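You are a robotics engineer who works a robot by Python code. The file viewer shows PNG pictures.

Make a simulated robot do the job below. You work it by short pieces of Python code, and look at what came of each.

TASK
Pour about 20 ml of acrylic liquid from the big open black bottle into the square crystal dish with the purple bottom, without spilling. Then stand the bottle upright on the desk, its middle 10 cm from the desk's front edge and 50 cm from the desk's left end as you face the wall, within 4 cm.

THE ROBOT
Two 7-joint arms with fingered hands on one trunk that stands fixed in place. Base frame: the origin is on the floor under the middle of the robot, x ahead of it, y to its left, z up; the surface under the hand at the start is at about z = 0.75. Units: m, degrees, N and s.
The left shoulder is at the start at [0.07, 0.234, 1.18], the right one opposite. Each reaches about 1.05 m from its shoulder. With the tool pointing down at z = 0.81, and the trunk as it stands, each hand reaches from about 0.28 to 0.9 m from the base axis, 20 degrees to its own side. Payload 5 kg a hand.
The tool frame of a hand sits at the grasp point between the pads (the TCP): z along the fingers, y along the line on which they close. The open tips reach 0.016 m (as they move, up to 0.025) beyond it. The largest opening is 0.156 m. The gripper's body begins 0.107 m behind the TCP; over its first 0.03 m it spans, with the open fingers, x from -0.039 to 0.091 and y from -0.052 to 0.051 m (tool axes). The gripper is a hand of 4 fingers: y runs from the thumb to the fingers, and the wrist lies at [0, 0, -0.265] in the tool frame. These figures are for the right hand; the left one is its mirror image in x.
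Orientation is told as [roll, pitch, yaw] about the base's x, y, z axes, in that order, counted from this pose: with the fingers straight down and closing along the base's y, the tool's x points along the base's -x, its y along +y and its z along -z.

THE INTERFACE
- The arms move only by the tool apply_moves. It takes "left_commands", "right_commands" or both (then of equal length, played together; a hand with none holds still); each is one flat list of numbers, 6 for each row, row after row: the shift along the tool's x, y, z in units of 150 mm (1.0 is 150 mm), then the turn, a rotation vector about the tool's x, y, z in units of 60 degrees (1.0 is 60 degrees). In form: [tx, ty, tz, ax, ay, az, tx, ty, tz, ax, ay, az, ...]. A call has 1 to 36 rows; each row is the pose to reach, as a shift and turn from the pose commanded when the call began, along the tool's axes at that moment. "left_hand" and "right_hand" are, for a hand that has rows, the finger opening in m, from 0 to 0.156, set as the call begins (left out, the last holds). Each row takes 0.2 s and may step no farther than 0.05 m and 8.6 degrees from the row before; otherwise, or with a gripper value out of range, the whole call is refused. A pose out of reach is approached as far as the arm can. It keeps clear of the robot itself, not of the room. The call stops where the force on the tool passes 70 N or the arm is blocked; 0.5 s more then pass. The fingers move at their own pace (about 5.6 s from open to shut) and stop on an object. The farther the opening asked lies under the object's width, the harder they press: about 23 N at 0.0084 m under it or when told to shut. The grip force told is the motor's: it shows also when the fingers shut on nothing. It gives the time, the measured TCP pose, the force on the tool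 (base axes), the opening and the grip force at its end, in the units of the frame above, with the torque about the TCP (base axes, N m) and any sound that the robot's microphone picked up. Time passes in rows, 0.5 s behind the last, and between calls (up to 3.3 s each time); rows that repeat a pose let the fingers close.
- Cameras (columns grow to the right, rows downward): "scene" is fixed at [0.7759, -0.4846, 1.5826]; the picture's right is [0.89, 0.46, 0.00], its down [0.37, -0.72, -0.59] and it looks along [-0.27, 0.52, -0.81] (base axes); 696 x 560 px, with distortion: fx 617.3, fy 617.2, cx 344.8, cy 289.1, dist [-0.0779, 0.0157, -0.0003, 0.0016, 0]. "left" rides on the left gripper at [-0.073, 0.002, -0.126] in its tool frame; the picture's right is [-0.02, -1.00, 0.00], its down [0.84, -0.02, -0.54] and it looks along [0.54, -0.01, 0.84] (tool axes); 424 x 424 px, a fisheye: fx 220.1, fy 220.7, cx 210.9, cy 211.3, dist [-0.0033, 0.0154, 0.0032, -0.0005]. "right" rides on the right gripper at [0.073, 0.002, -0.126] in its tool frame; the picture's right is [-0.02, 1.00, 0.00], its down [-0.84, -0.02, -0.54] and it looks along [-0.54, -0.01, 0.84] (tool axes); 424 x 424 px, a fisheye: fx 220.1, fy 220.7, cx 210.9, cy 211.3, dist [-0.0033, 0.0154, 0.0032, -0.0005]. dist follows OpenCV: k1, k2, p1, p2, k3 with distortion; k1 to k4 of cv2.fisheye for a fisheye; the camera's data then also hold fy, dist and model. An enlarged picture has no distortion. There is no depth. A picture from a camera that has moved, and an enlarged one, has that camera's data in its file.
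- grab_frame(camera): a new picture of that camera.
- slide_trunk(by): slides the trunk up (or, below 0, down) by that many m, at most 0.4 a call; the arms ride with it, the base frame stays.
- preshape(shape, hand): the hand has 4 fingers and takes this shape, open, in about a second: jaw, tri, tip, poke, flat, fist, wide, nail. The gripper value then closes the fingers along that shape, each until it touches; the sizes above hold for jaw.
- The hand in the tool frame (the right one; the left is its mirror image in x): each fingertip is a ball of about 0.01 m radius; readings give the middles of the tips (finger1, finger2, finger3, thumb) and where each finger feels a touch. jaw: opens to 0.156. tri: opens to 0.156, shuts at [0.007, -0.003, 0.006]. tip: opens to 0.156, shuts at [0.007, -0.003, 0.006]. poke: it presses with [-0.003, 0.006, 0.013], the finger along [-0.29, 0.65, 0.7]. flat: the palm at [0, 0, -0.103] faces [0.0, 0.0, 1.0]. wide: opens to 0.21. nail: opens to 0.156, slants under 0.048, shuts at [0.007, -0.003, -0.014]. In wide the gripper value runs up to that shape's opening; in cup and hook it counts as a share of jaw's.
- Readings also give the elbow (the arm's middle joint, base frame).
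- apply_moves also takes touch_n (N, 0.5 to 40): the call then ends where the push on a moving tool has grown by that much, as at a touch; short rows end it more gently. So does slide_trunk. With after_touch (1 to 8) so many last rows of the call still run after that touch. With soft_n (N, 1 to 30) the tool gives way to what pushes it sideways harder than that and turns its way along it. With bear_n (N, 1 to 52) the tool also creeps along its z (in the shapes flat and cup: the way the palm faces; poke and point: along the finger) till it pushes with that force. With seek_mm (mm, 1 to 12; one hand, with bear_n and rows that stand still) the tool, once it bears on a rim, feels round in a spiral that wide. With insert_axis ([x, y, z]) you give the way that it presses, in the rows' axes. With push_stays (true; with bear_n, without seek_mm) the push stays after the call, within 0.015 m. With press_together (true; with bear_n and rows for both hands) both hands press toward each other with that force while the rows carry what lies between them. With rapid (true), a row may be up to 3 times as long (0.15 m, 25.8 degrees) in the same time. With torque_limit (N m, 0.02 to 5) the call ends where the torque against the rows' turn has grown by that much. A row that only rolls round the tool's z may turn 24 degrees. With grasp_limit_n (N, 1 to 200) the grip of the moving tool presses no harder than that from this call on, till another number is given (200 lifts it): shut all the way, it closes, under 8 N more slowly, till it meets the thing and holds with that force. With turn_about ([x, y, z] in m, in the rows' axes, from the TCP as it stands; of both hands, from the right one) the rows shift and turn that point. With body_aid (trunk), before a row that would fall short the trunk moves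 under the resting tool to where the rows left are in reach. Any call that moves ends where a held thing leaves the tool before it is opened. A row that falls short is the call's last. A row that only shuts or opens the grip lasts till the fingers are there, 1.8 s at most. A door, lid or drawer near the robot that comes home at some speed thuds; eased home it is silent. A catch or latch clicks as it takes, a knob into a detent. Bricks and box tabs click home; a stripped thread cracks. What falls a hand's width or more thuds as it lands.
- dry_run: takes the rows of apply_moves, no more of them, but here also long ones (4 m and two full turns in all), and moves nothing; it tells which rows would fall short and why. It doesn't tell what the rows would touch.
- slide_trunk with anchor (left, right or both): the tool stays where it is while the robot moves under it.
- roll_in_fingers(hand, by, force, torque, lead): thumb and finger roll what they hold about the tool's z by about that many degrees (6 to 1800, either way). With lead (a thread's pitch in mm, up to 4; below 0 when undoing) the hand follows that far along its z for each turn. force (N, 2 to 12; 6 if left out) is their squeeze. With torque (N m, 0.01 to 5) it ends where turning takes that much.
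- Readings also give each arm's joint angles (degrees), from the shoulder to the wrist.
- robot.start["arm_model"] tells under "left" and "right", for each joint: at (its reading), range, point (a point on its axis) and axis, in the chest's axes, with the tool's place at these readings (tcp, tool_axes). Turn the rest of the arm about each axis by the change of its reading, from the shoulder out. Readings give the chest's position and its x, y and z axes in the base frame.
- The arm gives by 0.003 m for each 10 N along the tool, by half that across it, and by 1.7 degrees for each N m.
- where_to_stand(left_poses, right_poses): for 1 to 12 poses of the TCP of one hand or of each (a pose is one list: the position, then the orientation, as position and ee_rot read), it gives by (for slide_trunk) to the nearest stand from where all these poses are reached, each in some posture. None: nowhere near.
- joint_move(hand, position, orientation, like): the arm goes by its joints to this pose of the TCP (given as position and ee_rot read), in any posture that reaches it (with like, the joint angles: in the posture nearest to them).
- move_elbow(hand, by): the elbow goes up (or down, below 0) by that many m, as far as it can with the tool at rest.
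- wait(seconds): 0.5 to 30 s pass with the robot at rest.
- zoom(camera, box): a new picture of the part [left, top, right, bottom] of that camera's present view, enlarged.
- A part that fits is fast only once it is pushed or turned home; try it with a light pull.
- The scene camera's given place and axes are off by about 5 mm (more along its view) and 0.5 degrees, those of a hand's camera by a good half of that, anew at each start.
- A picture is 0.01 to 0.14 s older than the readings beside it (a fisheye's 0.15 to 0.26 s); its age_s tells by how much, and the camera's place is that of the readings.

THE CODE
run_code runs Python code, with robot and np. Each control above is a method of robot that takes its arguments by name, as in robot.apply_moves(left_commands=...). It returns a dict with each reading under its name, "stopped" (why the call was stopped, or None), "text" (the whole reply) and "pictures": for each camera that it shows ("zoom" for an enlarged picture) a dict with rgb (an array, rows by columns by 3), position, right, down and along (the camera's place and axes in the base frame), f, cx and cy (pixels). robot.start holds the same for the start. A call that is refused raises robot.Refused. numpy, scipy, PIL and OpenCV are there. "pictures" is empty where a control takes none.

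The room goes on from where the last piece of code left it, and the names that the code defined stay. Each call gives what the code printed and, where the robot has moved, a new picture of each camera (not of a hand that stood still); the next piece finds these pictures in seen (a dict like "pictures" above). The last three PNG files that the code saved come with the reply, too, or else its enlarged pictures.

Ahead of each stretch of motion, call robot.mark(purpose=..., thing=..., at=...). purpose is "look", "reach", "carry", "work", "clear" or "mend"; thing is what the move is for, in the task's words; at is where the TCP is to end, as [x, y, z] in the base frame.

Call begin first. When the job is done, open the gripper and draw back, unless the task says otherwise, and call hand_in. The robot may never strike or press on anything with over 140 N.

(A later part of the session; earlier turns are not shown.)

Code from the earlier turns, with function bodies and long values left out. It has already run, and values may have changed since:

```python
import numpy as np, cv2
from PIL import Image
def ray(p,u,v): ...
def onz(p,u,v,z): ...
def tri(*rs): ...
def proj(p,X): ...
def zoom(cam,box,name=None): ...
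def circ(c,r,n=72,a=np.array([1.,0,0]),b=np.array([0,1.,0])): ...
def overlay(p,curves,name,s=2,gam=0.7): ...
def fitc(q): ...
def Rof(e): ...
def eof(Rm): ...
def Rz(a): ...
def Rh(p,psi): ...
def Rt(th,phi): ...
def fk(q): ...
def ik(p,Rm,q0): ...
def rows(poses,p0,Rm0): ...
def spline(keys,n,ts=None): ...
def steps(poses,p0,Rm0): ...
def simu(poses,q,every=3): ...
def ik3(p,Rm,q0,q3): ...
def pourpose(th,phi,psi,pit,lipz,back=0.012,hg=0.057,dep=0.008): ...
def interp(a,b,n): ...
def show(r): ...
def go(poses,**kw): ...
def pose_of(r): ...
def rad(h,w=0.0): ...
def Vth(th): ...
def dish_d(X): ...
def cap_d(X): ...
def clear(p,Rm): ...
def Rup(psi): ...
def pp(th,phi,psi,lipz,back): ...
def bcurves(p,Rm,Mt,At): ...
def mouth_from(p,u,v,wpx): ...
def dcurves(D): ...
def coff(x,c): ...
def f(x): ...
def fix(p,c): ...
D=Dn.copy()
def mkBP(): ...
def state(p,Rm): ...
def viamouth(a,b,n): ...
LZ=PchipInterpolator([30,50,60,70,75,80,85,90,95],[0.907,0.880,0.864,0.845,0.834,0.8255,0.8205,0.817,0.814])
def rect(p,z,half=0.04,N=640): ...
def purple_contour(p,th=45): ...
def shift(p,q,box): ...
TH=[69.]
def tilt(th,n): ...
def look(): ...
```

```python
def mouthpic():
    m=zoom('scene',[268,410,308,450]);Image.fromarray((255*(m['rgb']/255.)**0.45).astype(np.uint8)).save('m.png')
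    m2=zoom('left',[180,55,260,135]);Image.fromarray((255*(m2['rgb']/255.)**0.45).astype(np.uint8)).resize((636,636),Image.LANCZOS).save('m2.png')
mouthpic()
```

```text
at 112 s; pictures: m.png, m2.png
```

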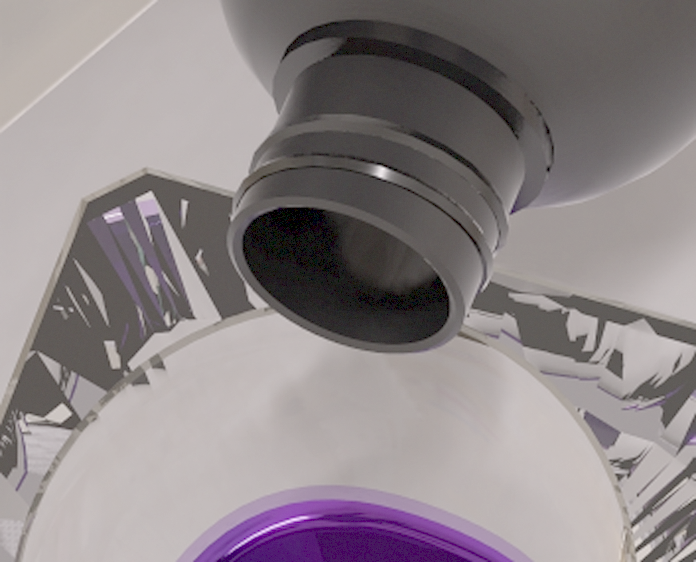

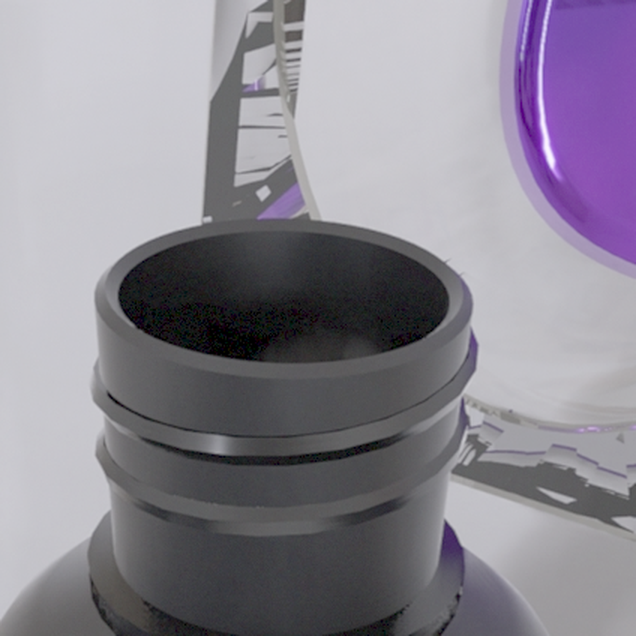

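```python
r=tilt(81.9,4)
V82=look()
m=zoom('scene',[268,410,308,450]);Image.fromarray((255*(m['rgb']/255.)**0.45).astype(np.uint8)).save('c.png')
```

```text
clear [34.  9. 27. 24.  9. 59.]
{'stopped': None, 'clock': 112.9, 'left_position': [0.5539, -0.1584, 0.8159], 'left_ee_rot': [34.6, 7.7, -68.4], 'left_force': [0.0, 0.4, -2.4], 'left_ft_torque': [0.01, -0.01, 0.0], 'left_opening': 0.0449, 'left_grasp_force': 18.3, 'left_joint angles': [102.9, -12.6, -117.8, 77.8, -101.3, 81.9, -68.6], 'left_elbow': [0.4001, 0.128, 1.2395], 'chest position': [0.0007, 0.0003, 1.18]}
err mm [-0.3 -0.5 -0.5] deg [-0.22  0.27  0.26]
(np.float64(81.73), np.float64(-79.7), array([-1.7, 10.5, 28.7])) []
at 114 s; pictures: scene, a.png, b.png, c.png
```

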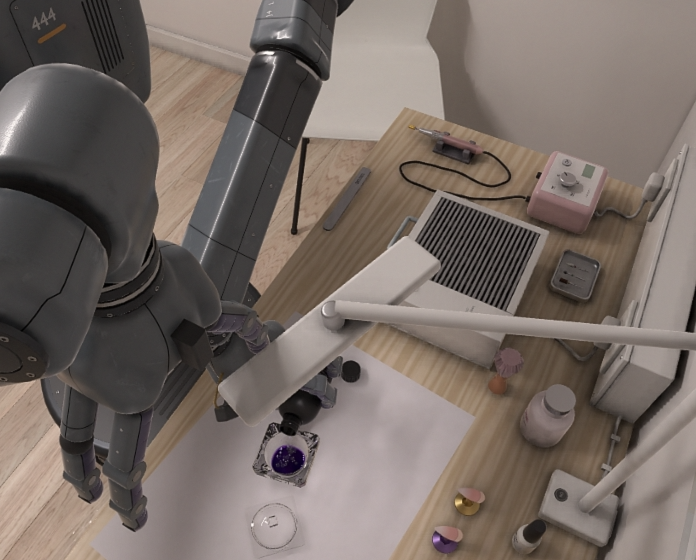

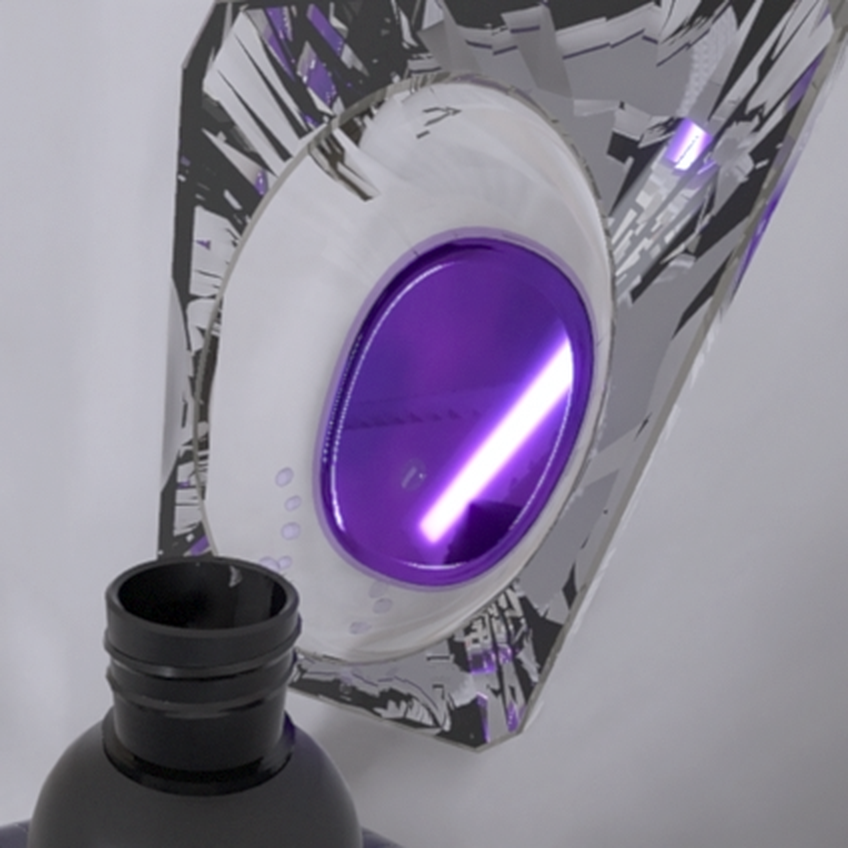

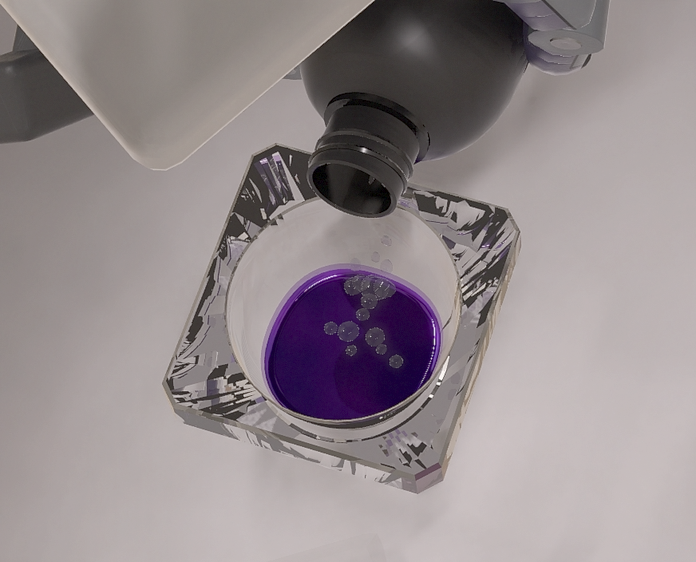

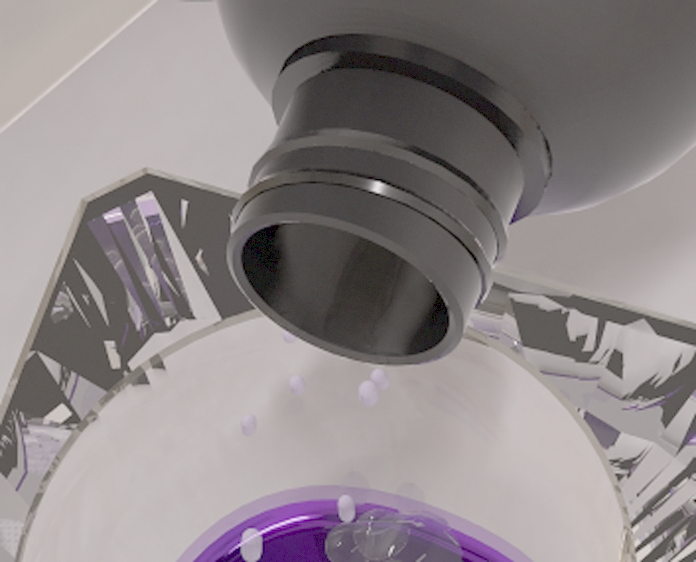

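```python
a,b,c=V82
for z in (0.752,0.762,0.768):
    print(z,[((onz(a,u/2,v/2,z)-D)[:2]*1000).round() for u,v in [(382,605),(358,628),(378,592),(413,473)]],[((onz(b,u,v,z)-D)[:2]*1000).round() for u,v in [(387,242),(378,258),(385,228),(348,330),(372,287),(396,362)]])
V82b=look()
m=zoom('scene',[262,420,318,476]);Image.fromarray((255*(m['rgb']/255.)**0.7).astype(np.uint8)).save('c.png')
```

```text
0.752 [array([-0., 27.]), array([ 3., 33.]), array([ 2., 25.]), array([5., 5.])] [array([-10.,  33.]), array([-10.,  28.]), array([-12.,  36.]), array([-7.,  7.]), array([-7., 20.]), array([9., 6.])]
0.762 [array([-3., 24.]), array([-1., 30.]), array([-1., 22.]), array([2., 4.])] [array([-7., 30.]), array([-7., 25.]), array([-10.,  33.]), array([-4.,  4.]), array([-4., 17.]), array([12.,  3.])]
0.768 [array([-5., 22.]), array([-2., 28.]), array([-3., 21.]), array([-0.,  3.])] [array([-6., 28.]), array([-6., 23.]), array([-8., 31.]), array([-2.,  3.]), array([-3., 16.]), array([13.,  1.])]
at 114 s; pictures: a.png, b.png, c.png
```

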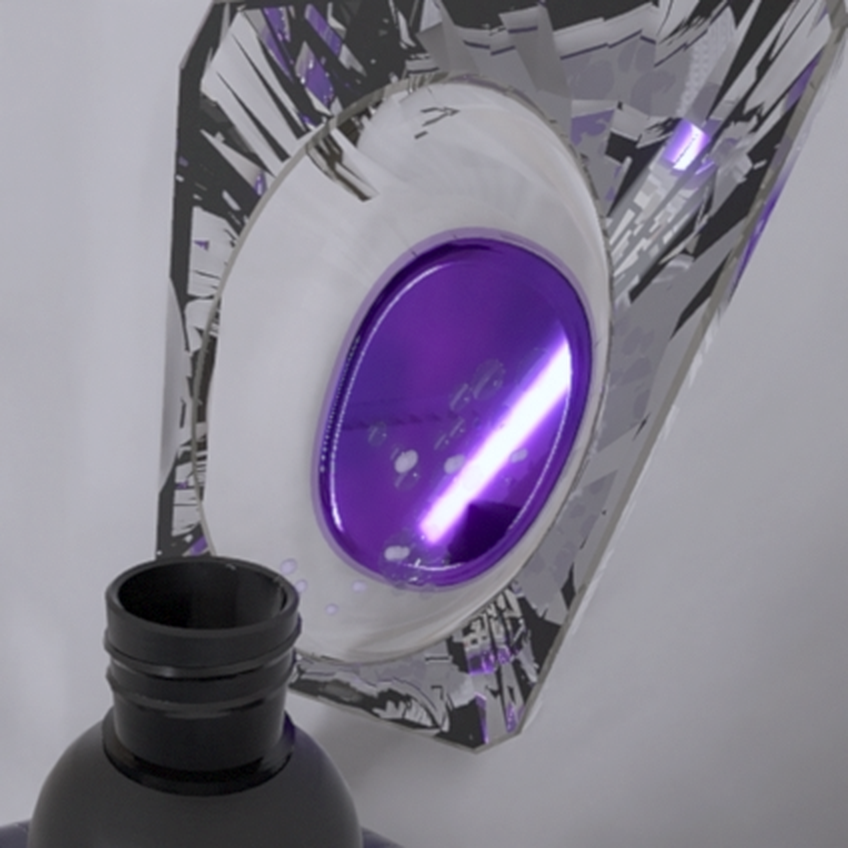

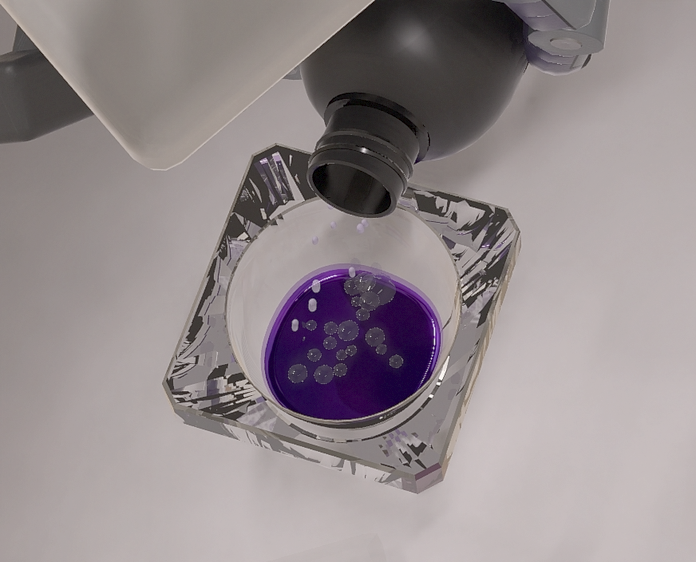

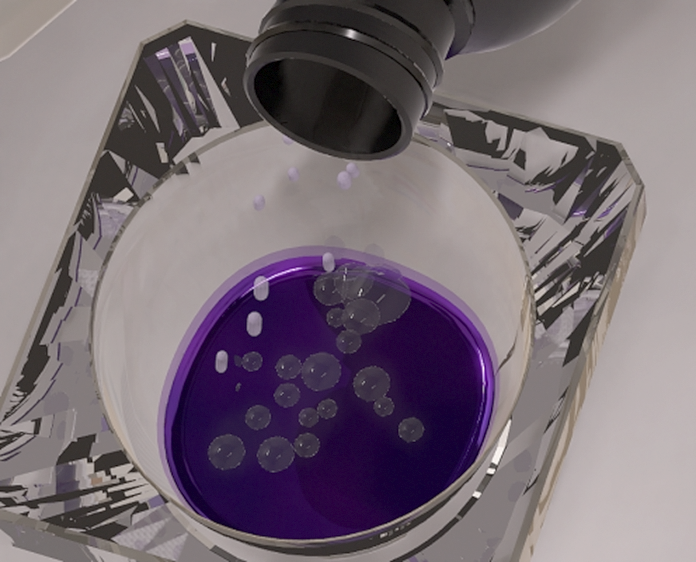

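```python
BK=[0.011];DZ=[0.0]
def tilt(th,n,bk=None,dz=None):
    bk=BK[0] if bk is None else bk;dz=DZ[0] if dz is None else dz
    u=np.arange(1,n+1)/n;u=u*u*(3-2*u)
    ps=[pp(TH[0]+(th-TH[0])*t,-80,-45,float(LZ(TH[0]+(th-TH[0])*t))+DZ[0]+(dz-DZ[0])*t,BK[0]+(bk-BK[0])*t) for t in u]
    cl=np.array([clear(*s_) for s_ in ps]).min(0);print('clear',cl);assert cl.min()>=4
    r=go(ps);TH[0]=th;BK[0]=bk;DZ[0]=dz;print(state(*pose_of(r)),[l for l in r['text'].split('\n') if 'sound' in l or 'hear' in l]);return r
r=tilt(81.9,6,bk=0.004,dz=0.002)
V82c=look()
def big():
    m=zoom('scene',[258,424,318,484]);Image.fromarray((255*(m['rgb']/255.)**0.7).astype(np.uint8)).save('c.png');return fix(m,'s')
big()
```

```text
clear [36.  8. 28. 24.  4. 60.]
{'stopped': None, 'clock': 115.3, 'left_position': [0.5534, -0.1631, 0.8173], 'left_ee_rot': [34.7, 7.6, -68.4], 'left_force': [-1.2, -0.2, -2.0], 'left_ft_torque': [-0.01, 0.01, 0.02], 'left_opening': 0.0449, 'left_grasp_force': 18.2, 'left_joint angles': [102.8, -13.4, -117.6, 76.7, -101.1, 82.1, -69.0], 'left_elbow': [0.401, 0.1241, 1.2394], 'chest position': [0.001, 0.0004, 1.18]}
err mm [-2.   1.7 -1.1] deg [-0.28  0.14  0.25]
(np.float64(81.65), np.float64(-79.7), array([-2.3,  5.8, 30.2])) []
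at 116 s; pictures: scene, left, a.png, b.png, c.png
```

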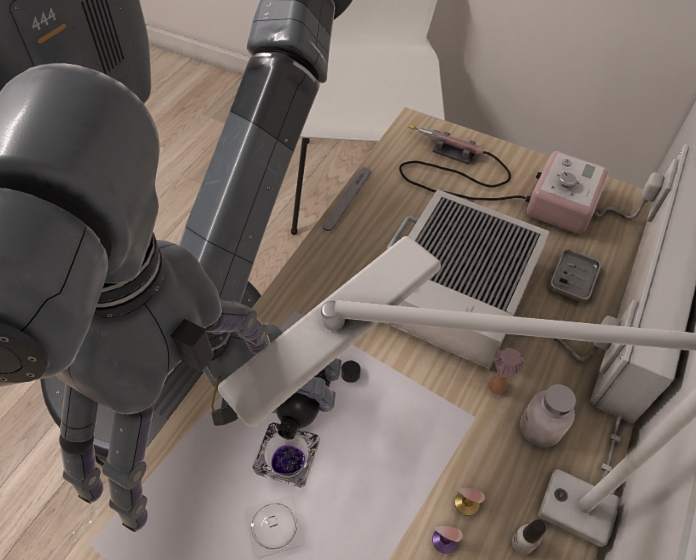

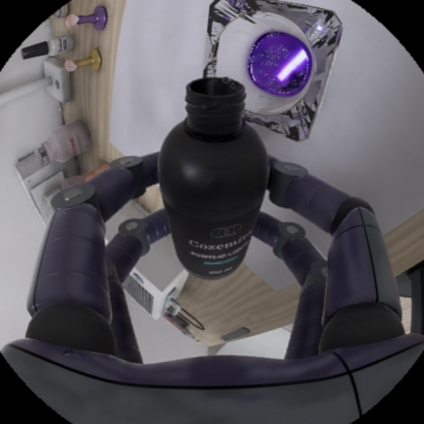

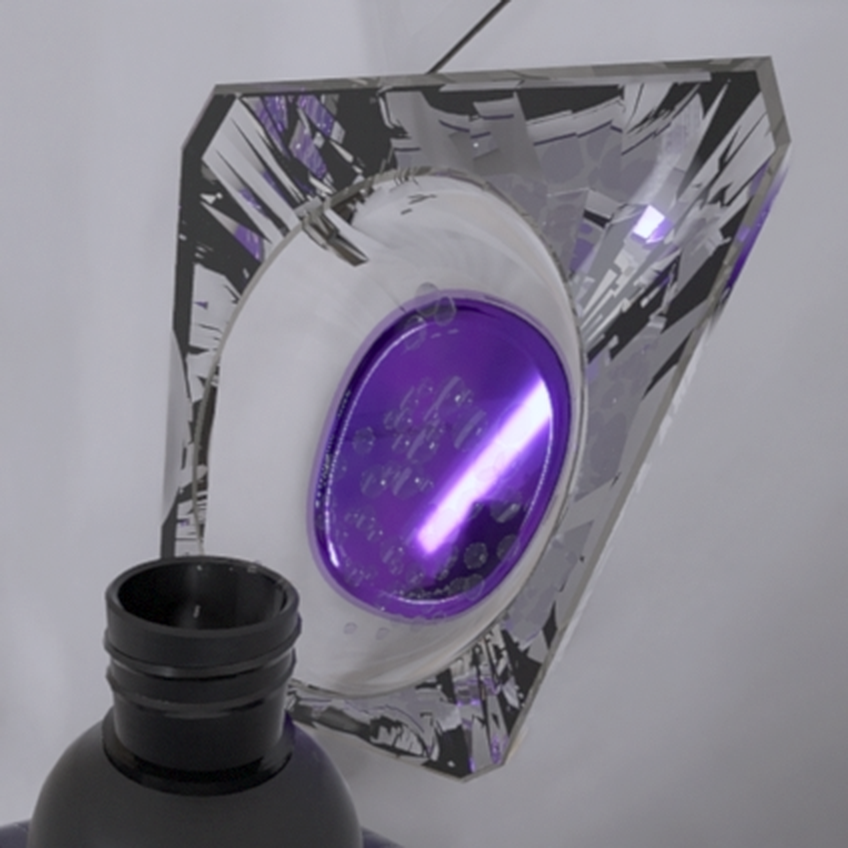

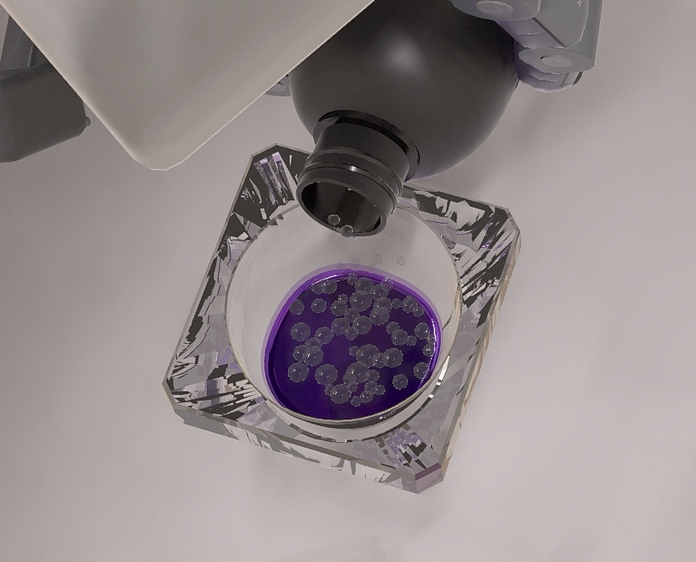

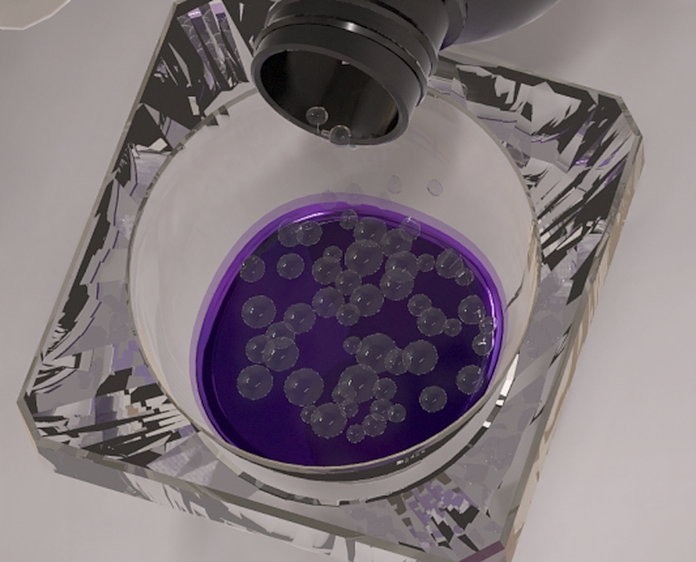

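```python
r=tilt(82.8,6,dz=0.0025)
V83a=look();Image.open('b.png').save('flow.png')
w=robot.wait(seconds=4);print(state(*pose_of(w)),w['left_mean force'])
V83=look();B83=big();Image.open('flow.png').save('b.png')
```

```text
clear [38.  8. 32. 26.  4. 65.]
{'stopped': None, 'clock': 117.0, 'left_position': [0.5557, -0.1653, 0.8188], 'left_ee_rot': [35.1, 8.7, -68.8], 'left_force': [0.5, 0.3, -2.1], 'left_ft_torque': [-0.01, 0.05, 0.0], 'left_opening': 0.0449, 'left_grasp_force': 17.9, 'left_joint angles': [102.8, -14.0, -117.8, 76.0, -101.0, 82.8, -70.1], 'left_elbow': [0.401, 0.1214, 1.2391], 'chest position': [0.0009, 0.0002, 1.18]}
err mm [ 0.3 -0.6 -0.4] deg [ 0.    0.02 -0.21]
(np.float64(82.81), np.float64(-80.2), array([-0.6,  3.3, 30.1])) []
(np.float64(82.81), np.float64(-80.2), array([-1.8,  3.4, 29.9])) [-0.1, 0.11, -1.64]
at 125 s; pictures: scene, a.png, c.png, b.png
```

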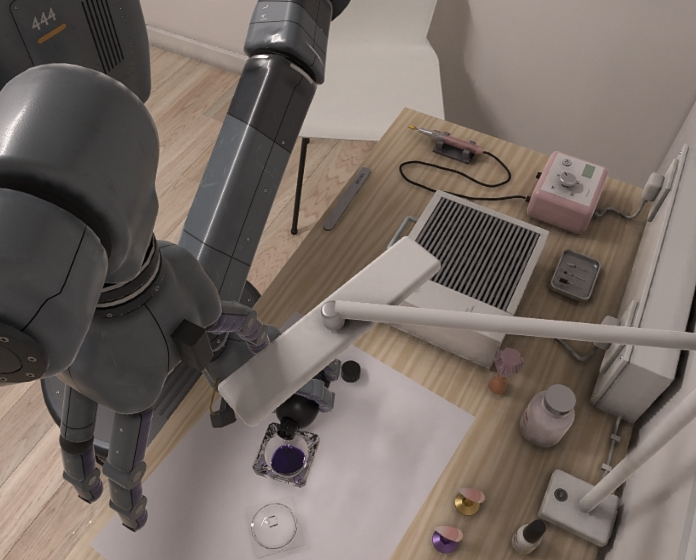

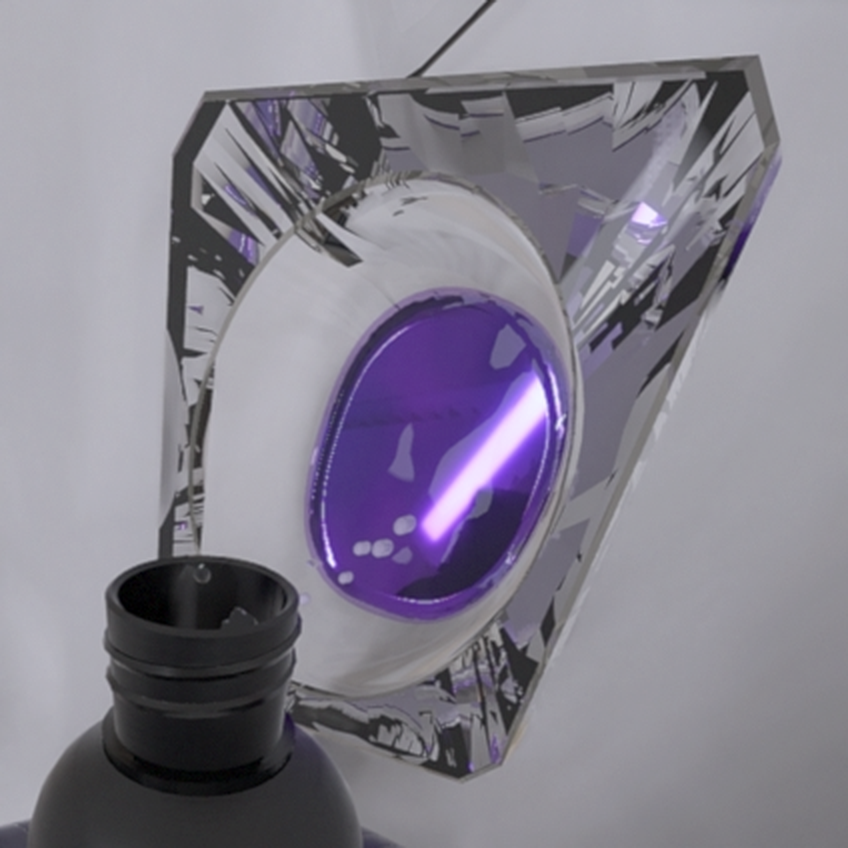

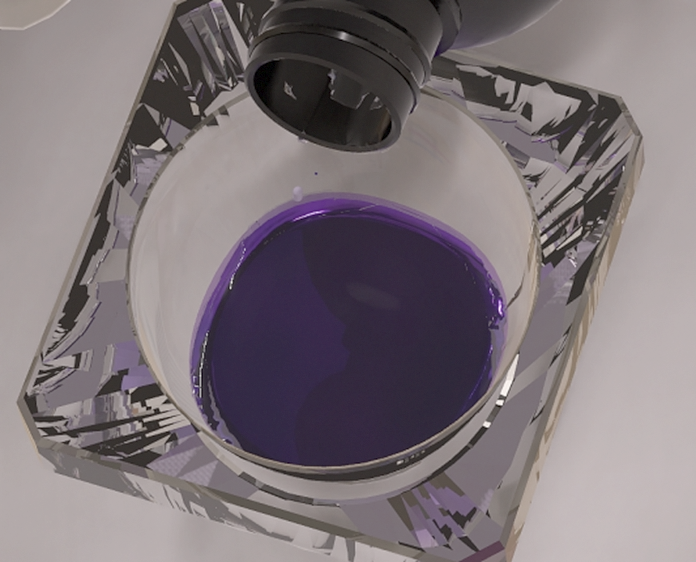

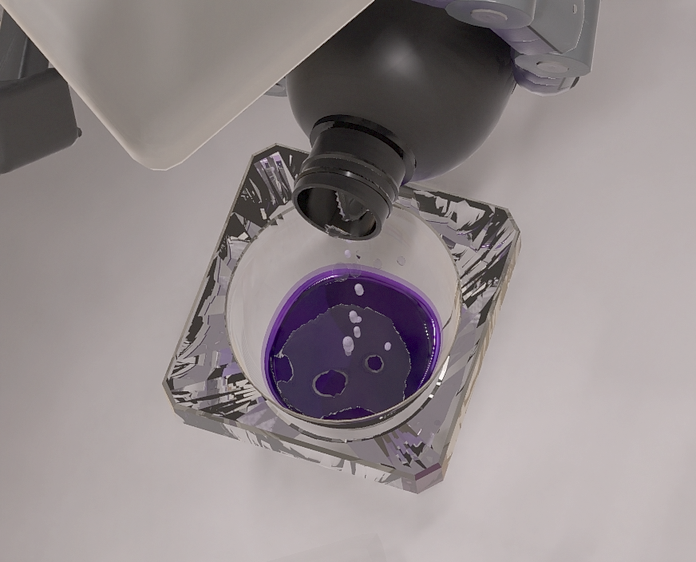

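```python
w=robot.wait(seconds=10);print(state(*pose_of(w)),w['left_mean force'],w['clock'])
V83b=look();B83b=big()
```

```text
(np.float64(82.81), np.float64(-80.2), array([-1.8,  3.4, 29.9])) [0.03, 0.02, -1.56] 138.7
at 139 s; pictures: scene, a.png, b.png, c.png
```

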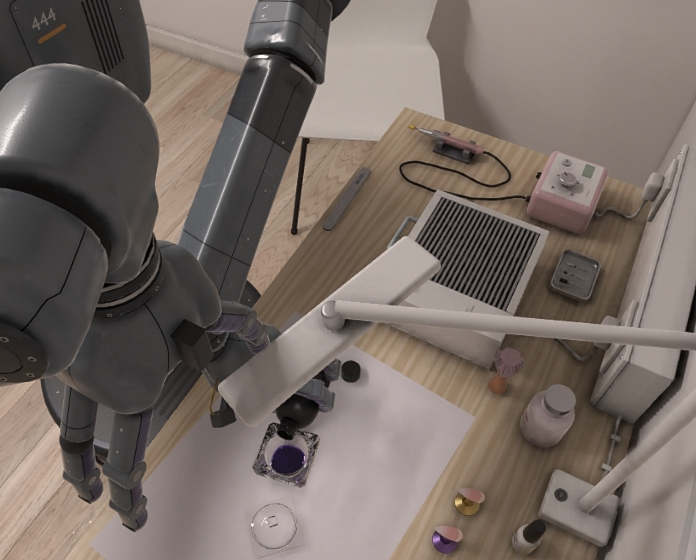

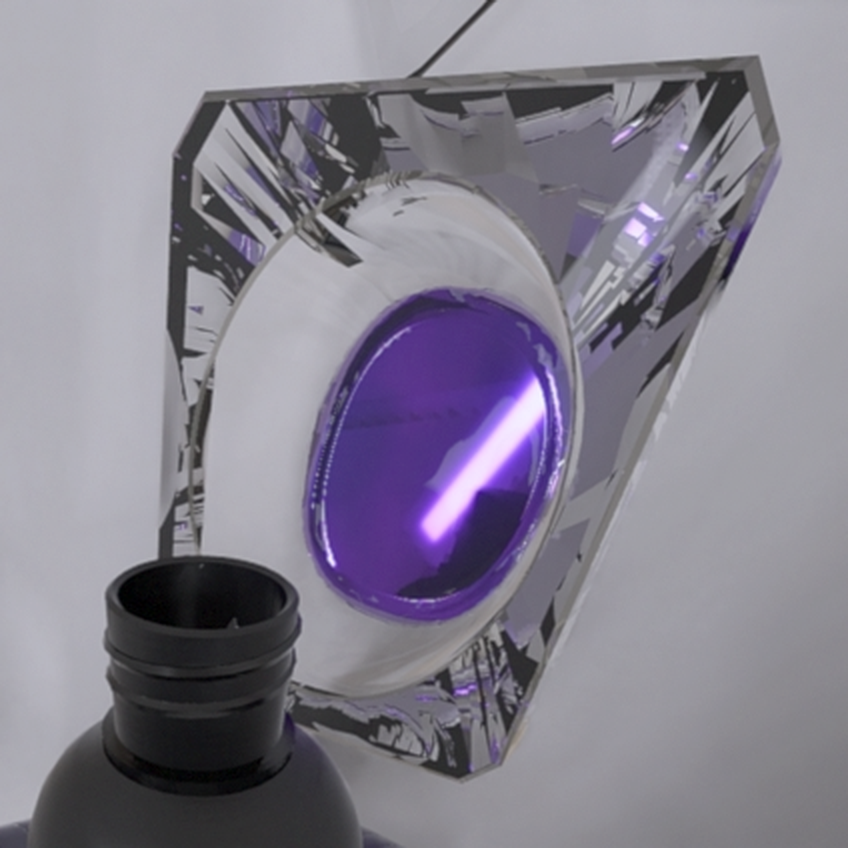

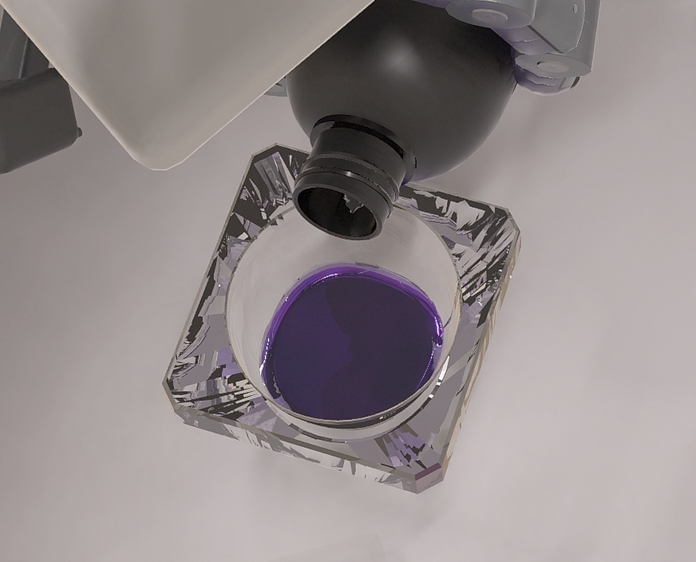

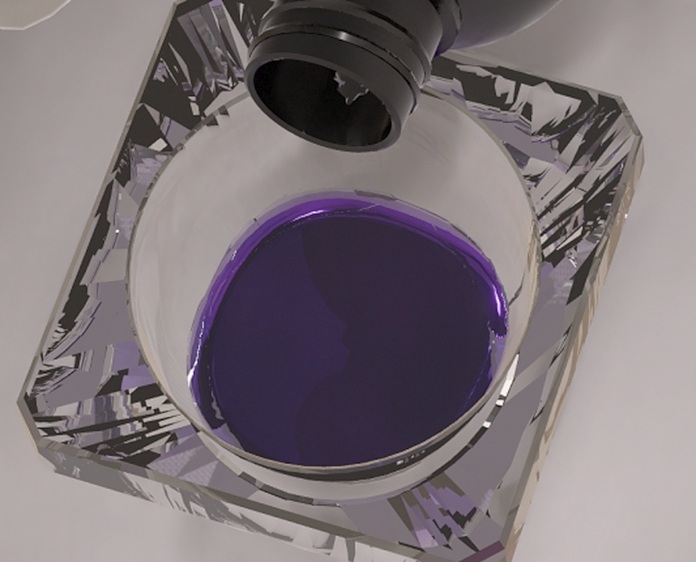

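```python
def hp(im):
    g=im[...,1].astype(np.float32);g=np.minimum(g,70);return cv2.GaussianBlur(g,(0,0),2)-cv2.GaussianBlur(g,(0,0),12)
for nm,V in (('82b',V82b),('82c',V82c),('83a',V83a)):
    out=[]
    for z in np.arange(0.758,0.774,0.001):
        I=[hp(rect(p,z,half=0.017,N=272)) for p in V]
        cc=lambda A,B:float((A*B).sum()/np.sqrt((A*A).sum()*(B*B).sum()))
        out.append((round(z,3),round(cc(I[0],I[1]),2),round(cc(I[1],I[2]),2),round(cc(I[0],I[2]),2)))
    print(nm,np.array(out).T)
G=lambda im:(255*(im/255.)**0.65).astype(np.uint8)
Image.fromarray(G(np.vstack([np.hstack([rect(p,0.766,half=0.03,N=480) for p in V]) for V in (V82b,V82c,V83b)]))).save('o1.png')
```

```text
82b [[ 0.758  0.759  0.76   0.761  0.762  0.763  0.764  0.765  0.766  0.767
   0.768  0.769  0.77   0.771  0.772  0.773  0.774]
 [-0.02  -0.03   0.04   0.08   0.05   0.04   0.01  -0.    -0.01  -0.06
  -0.11  -0.09  -0.05  -0.01  -0.02  -0.02  -0.01 ]
 [ 0.05   0.08   0.15   0.22   0.27   0.24   0.15   0.07   0.03   0.02
  -0.01  -0.02  -0.     0.01   0.02   0.02   0.02 ]
 [-0.03  -0.05  -0.08  -0.11  -0.11  -0.08  -0.02   0.04   0.07   0.06
   0.04  -0.01  -0.06  -0.11  -0.15  -0.16  -0.15 ]]
82c [[ 0.758  0.759  0.76   0.761  0.762  0.763  0.764  0.765  0.766  0.767
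   0.768  0.769  0.77   0.771  0.772  0.773  0.774]
 [ 0.08   0.15   0.16   0.1    0.07   0.06   0.05   0.01  -0.05  -0.06
  -0.02   0.     0.01   0.01   0.03  -0.01  -0.04 ]
 [-0.04  -0.01   0.13   0.34   0.48   0.43   0.23   0.05  -0.03  -0.03
  -0.04  -0.06  -0.07  -0.07  -0.05  -0.03  -0.02 ]
 [-0.02   0.01   0.06   0.12   0.16   0.18   0.17   0.13   0.08   0.03
  -0.03  -0.08  -0.11  -0.11  -0.09  -0.06  -0.04 ]]
83a [[ 0.758  0.759  0.76   0.761  0.762  0.763  0.764  0.765  0.766  0.767
   0.768  0.769  0.77   0.771  0.772  0.773  0.774]
 [ 0.04   0.04   0.05   0.07   0.09   0.07   0.02  -0.01  -0.     0.03
   0.02  -0.01  -0.     0.03   0.06   0.07   0.07 ]
 [ 0.05  -0.01  -0.08  -0.12  -0.11  -0.07  -0.04  -0.01   0.01   0.01
  -0.02  -0.04  -0.03  -0.02  -0.01   0.02   0.03 ]
 [-0.1   -0.1   -0.11  -0.11  -0.12  -0.12  -0.12  -0.09  -0.05   0.
   0.04   0.06   0.04   0.    -0.04  -0.09  -0.13 ]]
at 139 s; pictures: o1.png
```

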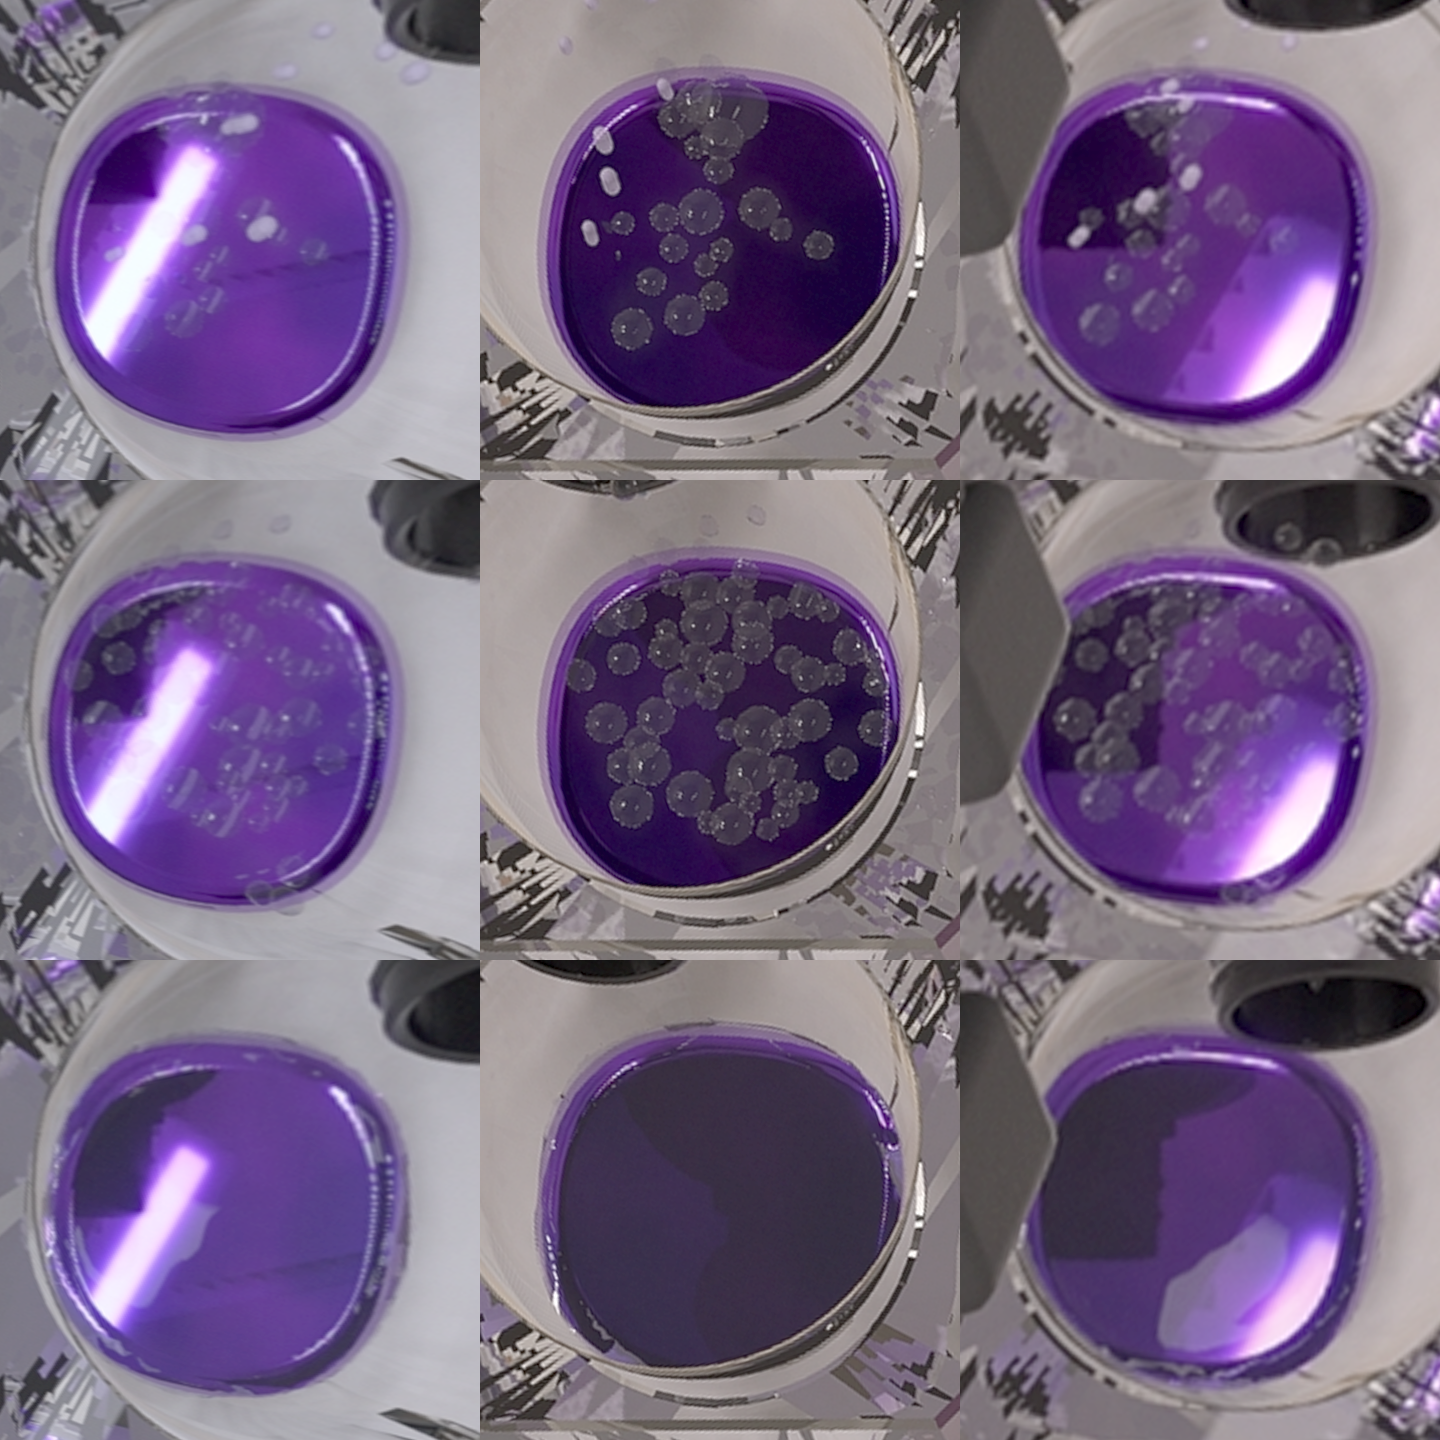

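```python
r=tilt(83.8,6,dz=0.003)
V84a=look();Image.open('b.png').save('flow.png')
w=robot.wait(seconds=10);print(state(*pose_of(w)),w['left_mean force'],w['clock'])
V84=look();B84=big();Image.open('flow.png').save('b.png')
```

```text
clear [39.  8. 33. 27.  4. 66.]
{'stopped': None, 'clock': 140.3, 'left_position': [0.5549, -0.1641, 0.8208], 'left_ee_rot': [35.4, 9.9, -68.8], 'left_force': [-1.0, -1.3, -1.3], 'left_ft_torque': [0.01, 0.01, -0.04], 'left_opening': 0.0449, 'left_grasp_force': 18.0, 'left_joint angles': [102.7, -14.7, -117.9, 75.2, -100.7, 83.7, -70.8], 'left_elbow': [0.3983, 0.114, 1.2385], 'chest position': [0.001, 0.0005, 1.18]}
err mm [-0.4  0.5  0.6] deg [ 0.24  0.01 -0.25]
(np.float64(84.04), np.float64(-80.3), array([-1.5,  4.4, 30.4])) []
(np.float64(84.04), np.float64(-80.3), array([-1.5,  4.2, 30.5])) [0.08, 0.11, -1.39] 152.2
at 153 s; pictures: scene, a.png, c.png, b.png
```

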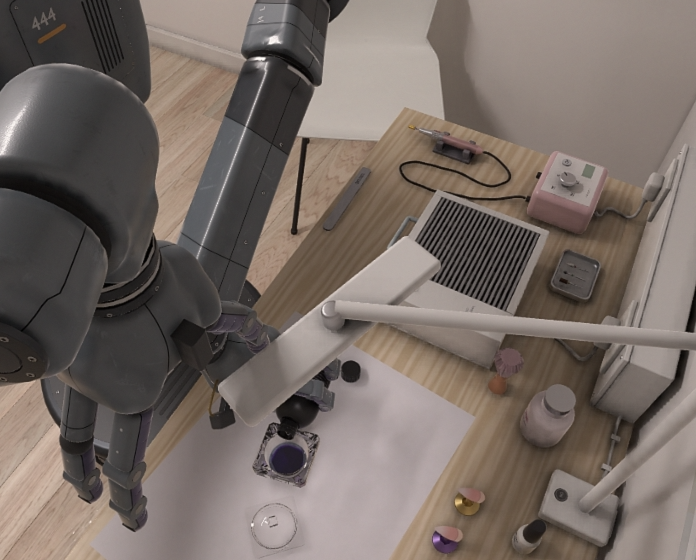

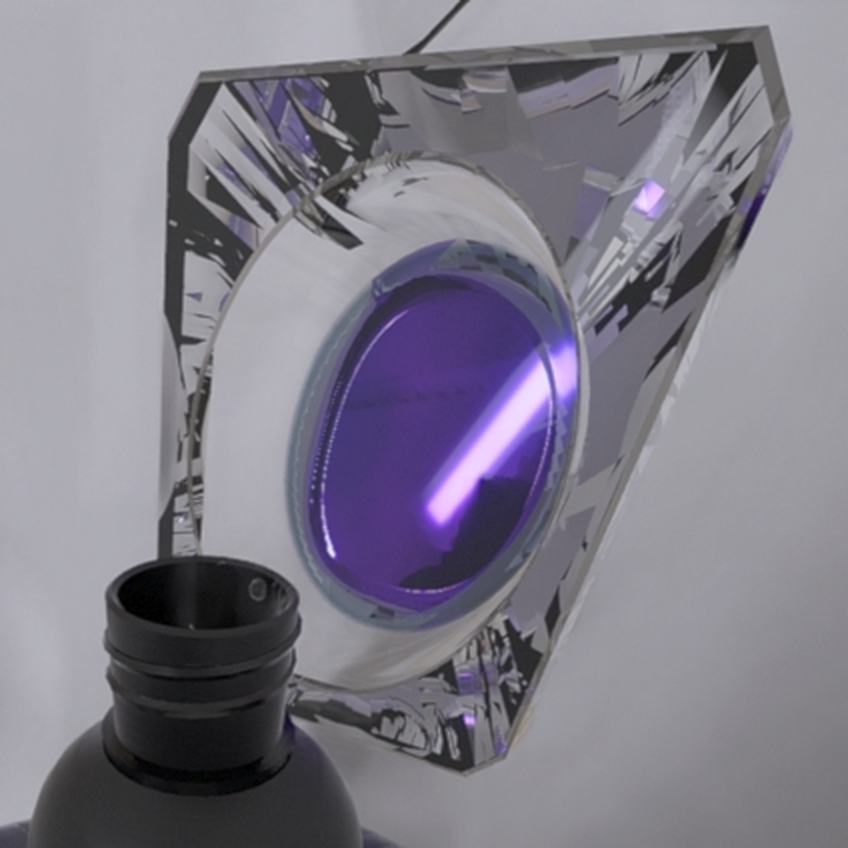

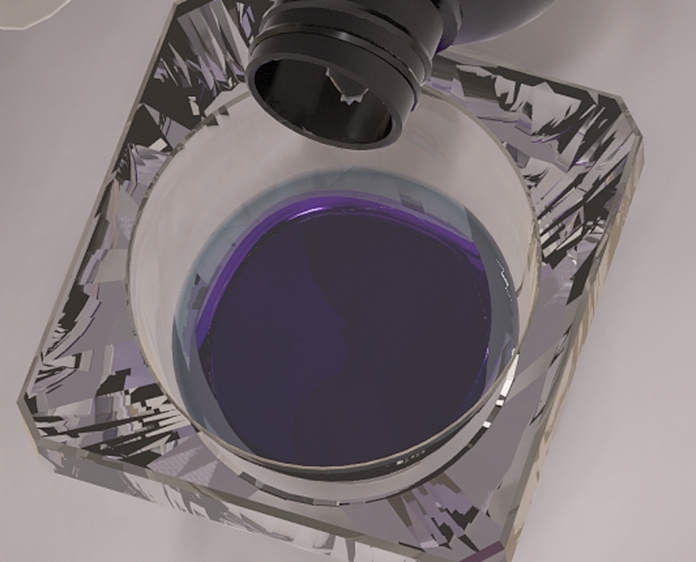

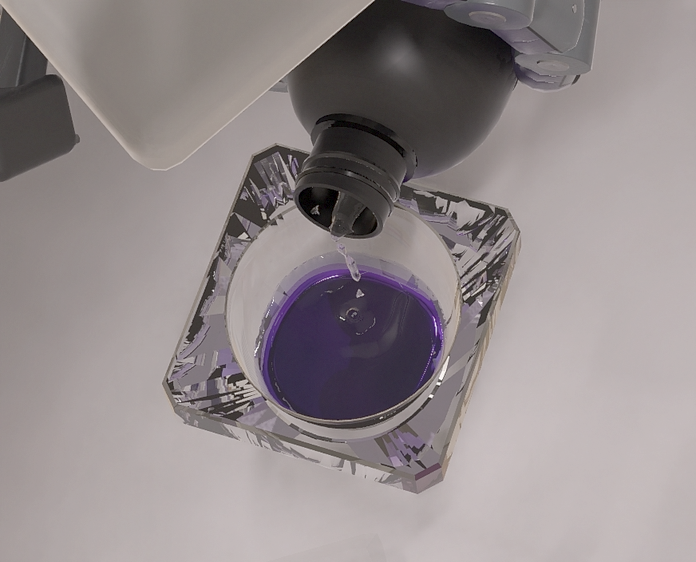

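```python
w=robot.wait(seconds=30);print(state(*pose_of(w)),w['left_mean force'],w['right_mean force'],w['clock'])
V84b=look();B84b=big()
def edge_pts(p,z,rmin,rmax,score):
    out=[];im=cv2.GaussianBlur(p['rgb'].astype(np.float32),(0,0),0.8);Sx=score(im)
    rr=np.arange(rmin,rmax,0.0001)
    for an in np.radians(np.arange(0,360,5)):
        X=np.c_[D[0]+rr*np.cos(an),D[1]+rr*np.sin(an),np.full(len(rr),z)]
        q=proj(p,X).astype(np.float32);v=cv2.remap(Sx,q[None,:,0],q[None,:,1],cv2.INTER_LINEAR)[0]
        g=v[6:]-v[:-6];i=np.argmax(g);out.append((*q[i+3],g[i],np.degrees(an)))
    return np.array(out)
def rfit(q):
    best=None;rng=np.random.default_rng(0)
    for _ in range(400):
        c,r_,_2=fitc(q[rng.choice(len(q),3,replace=False)]);inl=np.abs(np.linalg.norm(q[:,:2]-c,axis=1)-r_)<0.0005
        if best is None or inl.sum()>best.sum():best=inl
    c,r_,_2=fitc(q[best]);return c,r_,best
def level(V,z0):
    E=[edge_pts(p,z0,0.0238,0.0285,lambda im:im[...,0].copy()) for p in V]
    I=[rfit(np.array([onz(p,u,v,z0) for u,v,_,_2 in e]))[2] for p,e in zip(V,E)];print([i.sum() for i in I])
    for z in z0+np.array([-.002,0,.002]):
        o=[]
        for p,e,i in zip(V,E,I):
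            c,r_,_=fitc(np.array([onz(p,u,v,z) for u,v,_,_2 in e[i]]));o.append((np.r_[c-D[:2],r_]*1000).round(1))
        print(round(z,4),o)
Vs=(V84b[0],B84b,V84b[2])
level(Vs,0.771)
Image.fromarray(G(np.vstack([np.hstack([rect(p,z,half=0.033,N=480) for p in Vs]) for z in (0.771,D[2])]))).save('o1.png')
```

```text
(np.float64(84.04), np.float64(-80.3), array([-1.5,  4.2, 30.5])) [-0.03, 0.01, -1.43] [0.02, -0.03, 0.03] 182.6
[np.int64(58), np.int64(48), np.int64(51)]
0.769 [array([ 0.9, -1.4, 25.6]), array([-0. , -0.4, 25.5]), array([ 0.3, -0.2, 25.1])]
0.771 [array([ 0.2, -1.7, 25.3]), array([ 0.5, -1. , 25.5]), array([-0.1, -0.7, 25. ])]
0.773 [array([-0.4, -2.1, 24.9]), array([ 1. , -1.6, 25.4]), array([-0.4, -1.1, 24.9])]
at 183 s; pictures: scene, b.png, c.png, o1.png
```

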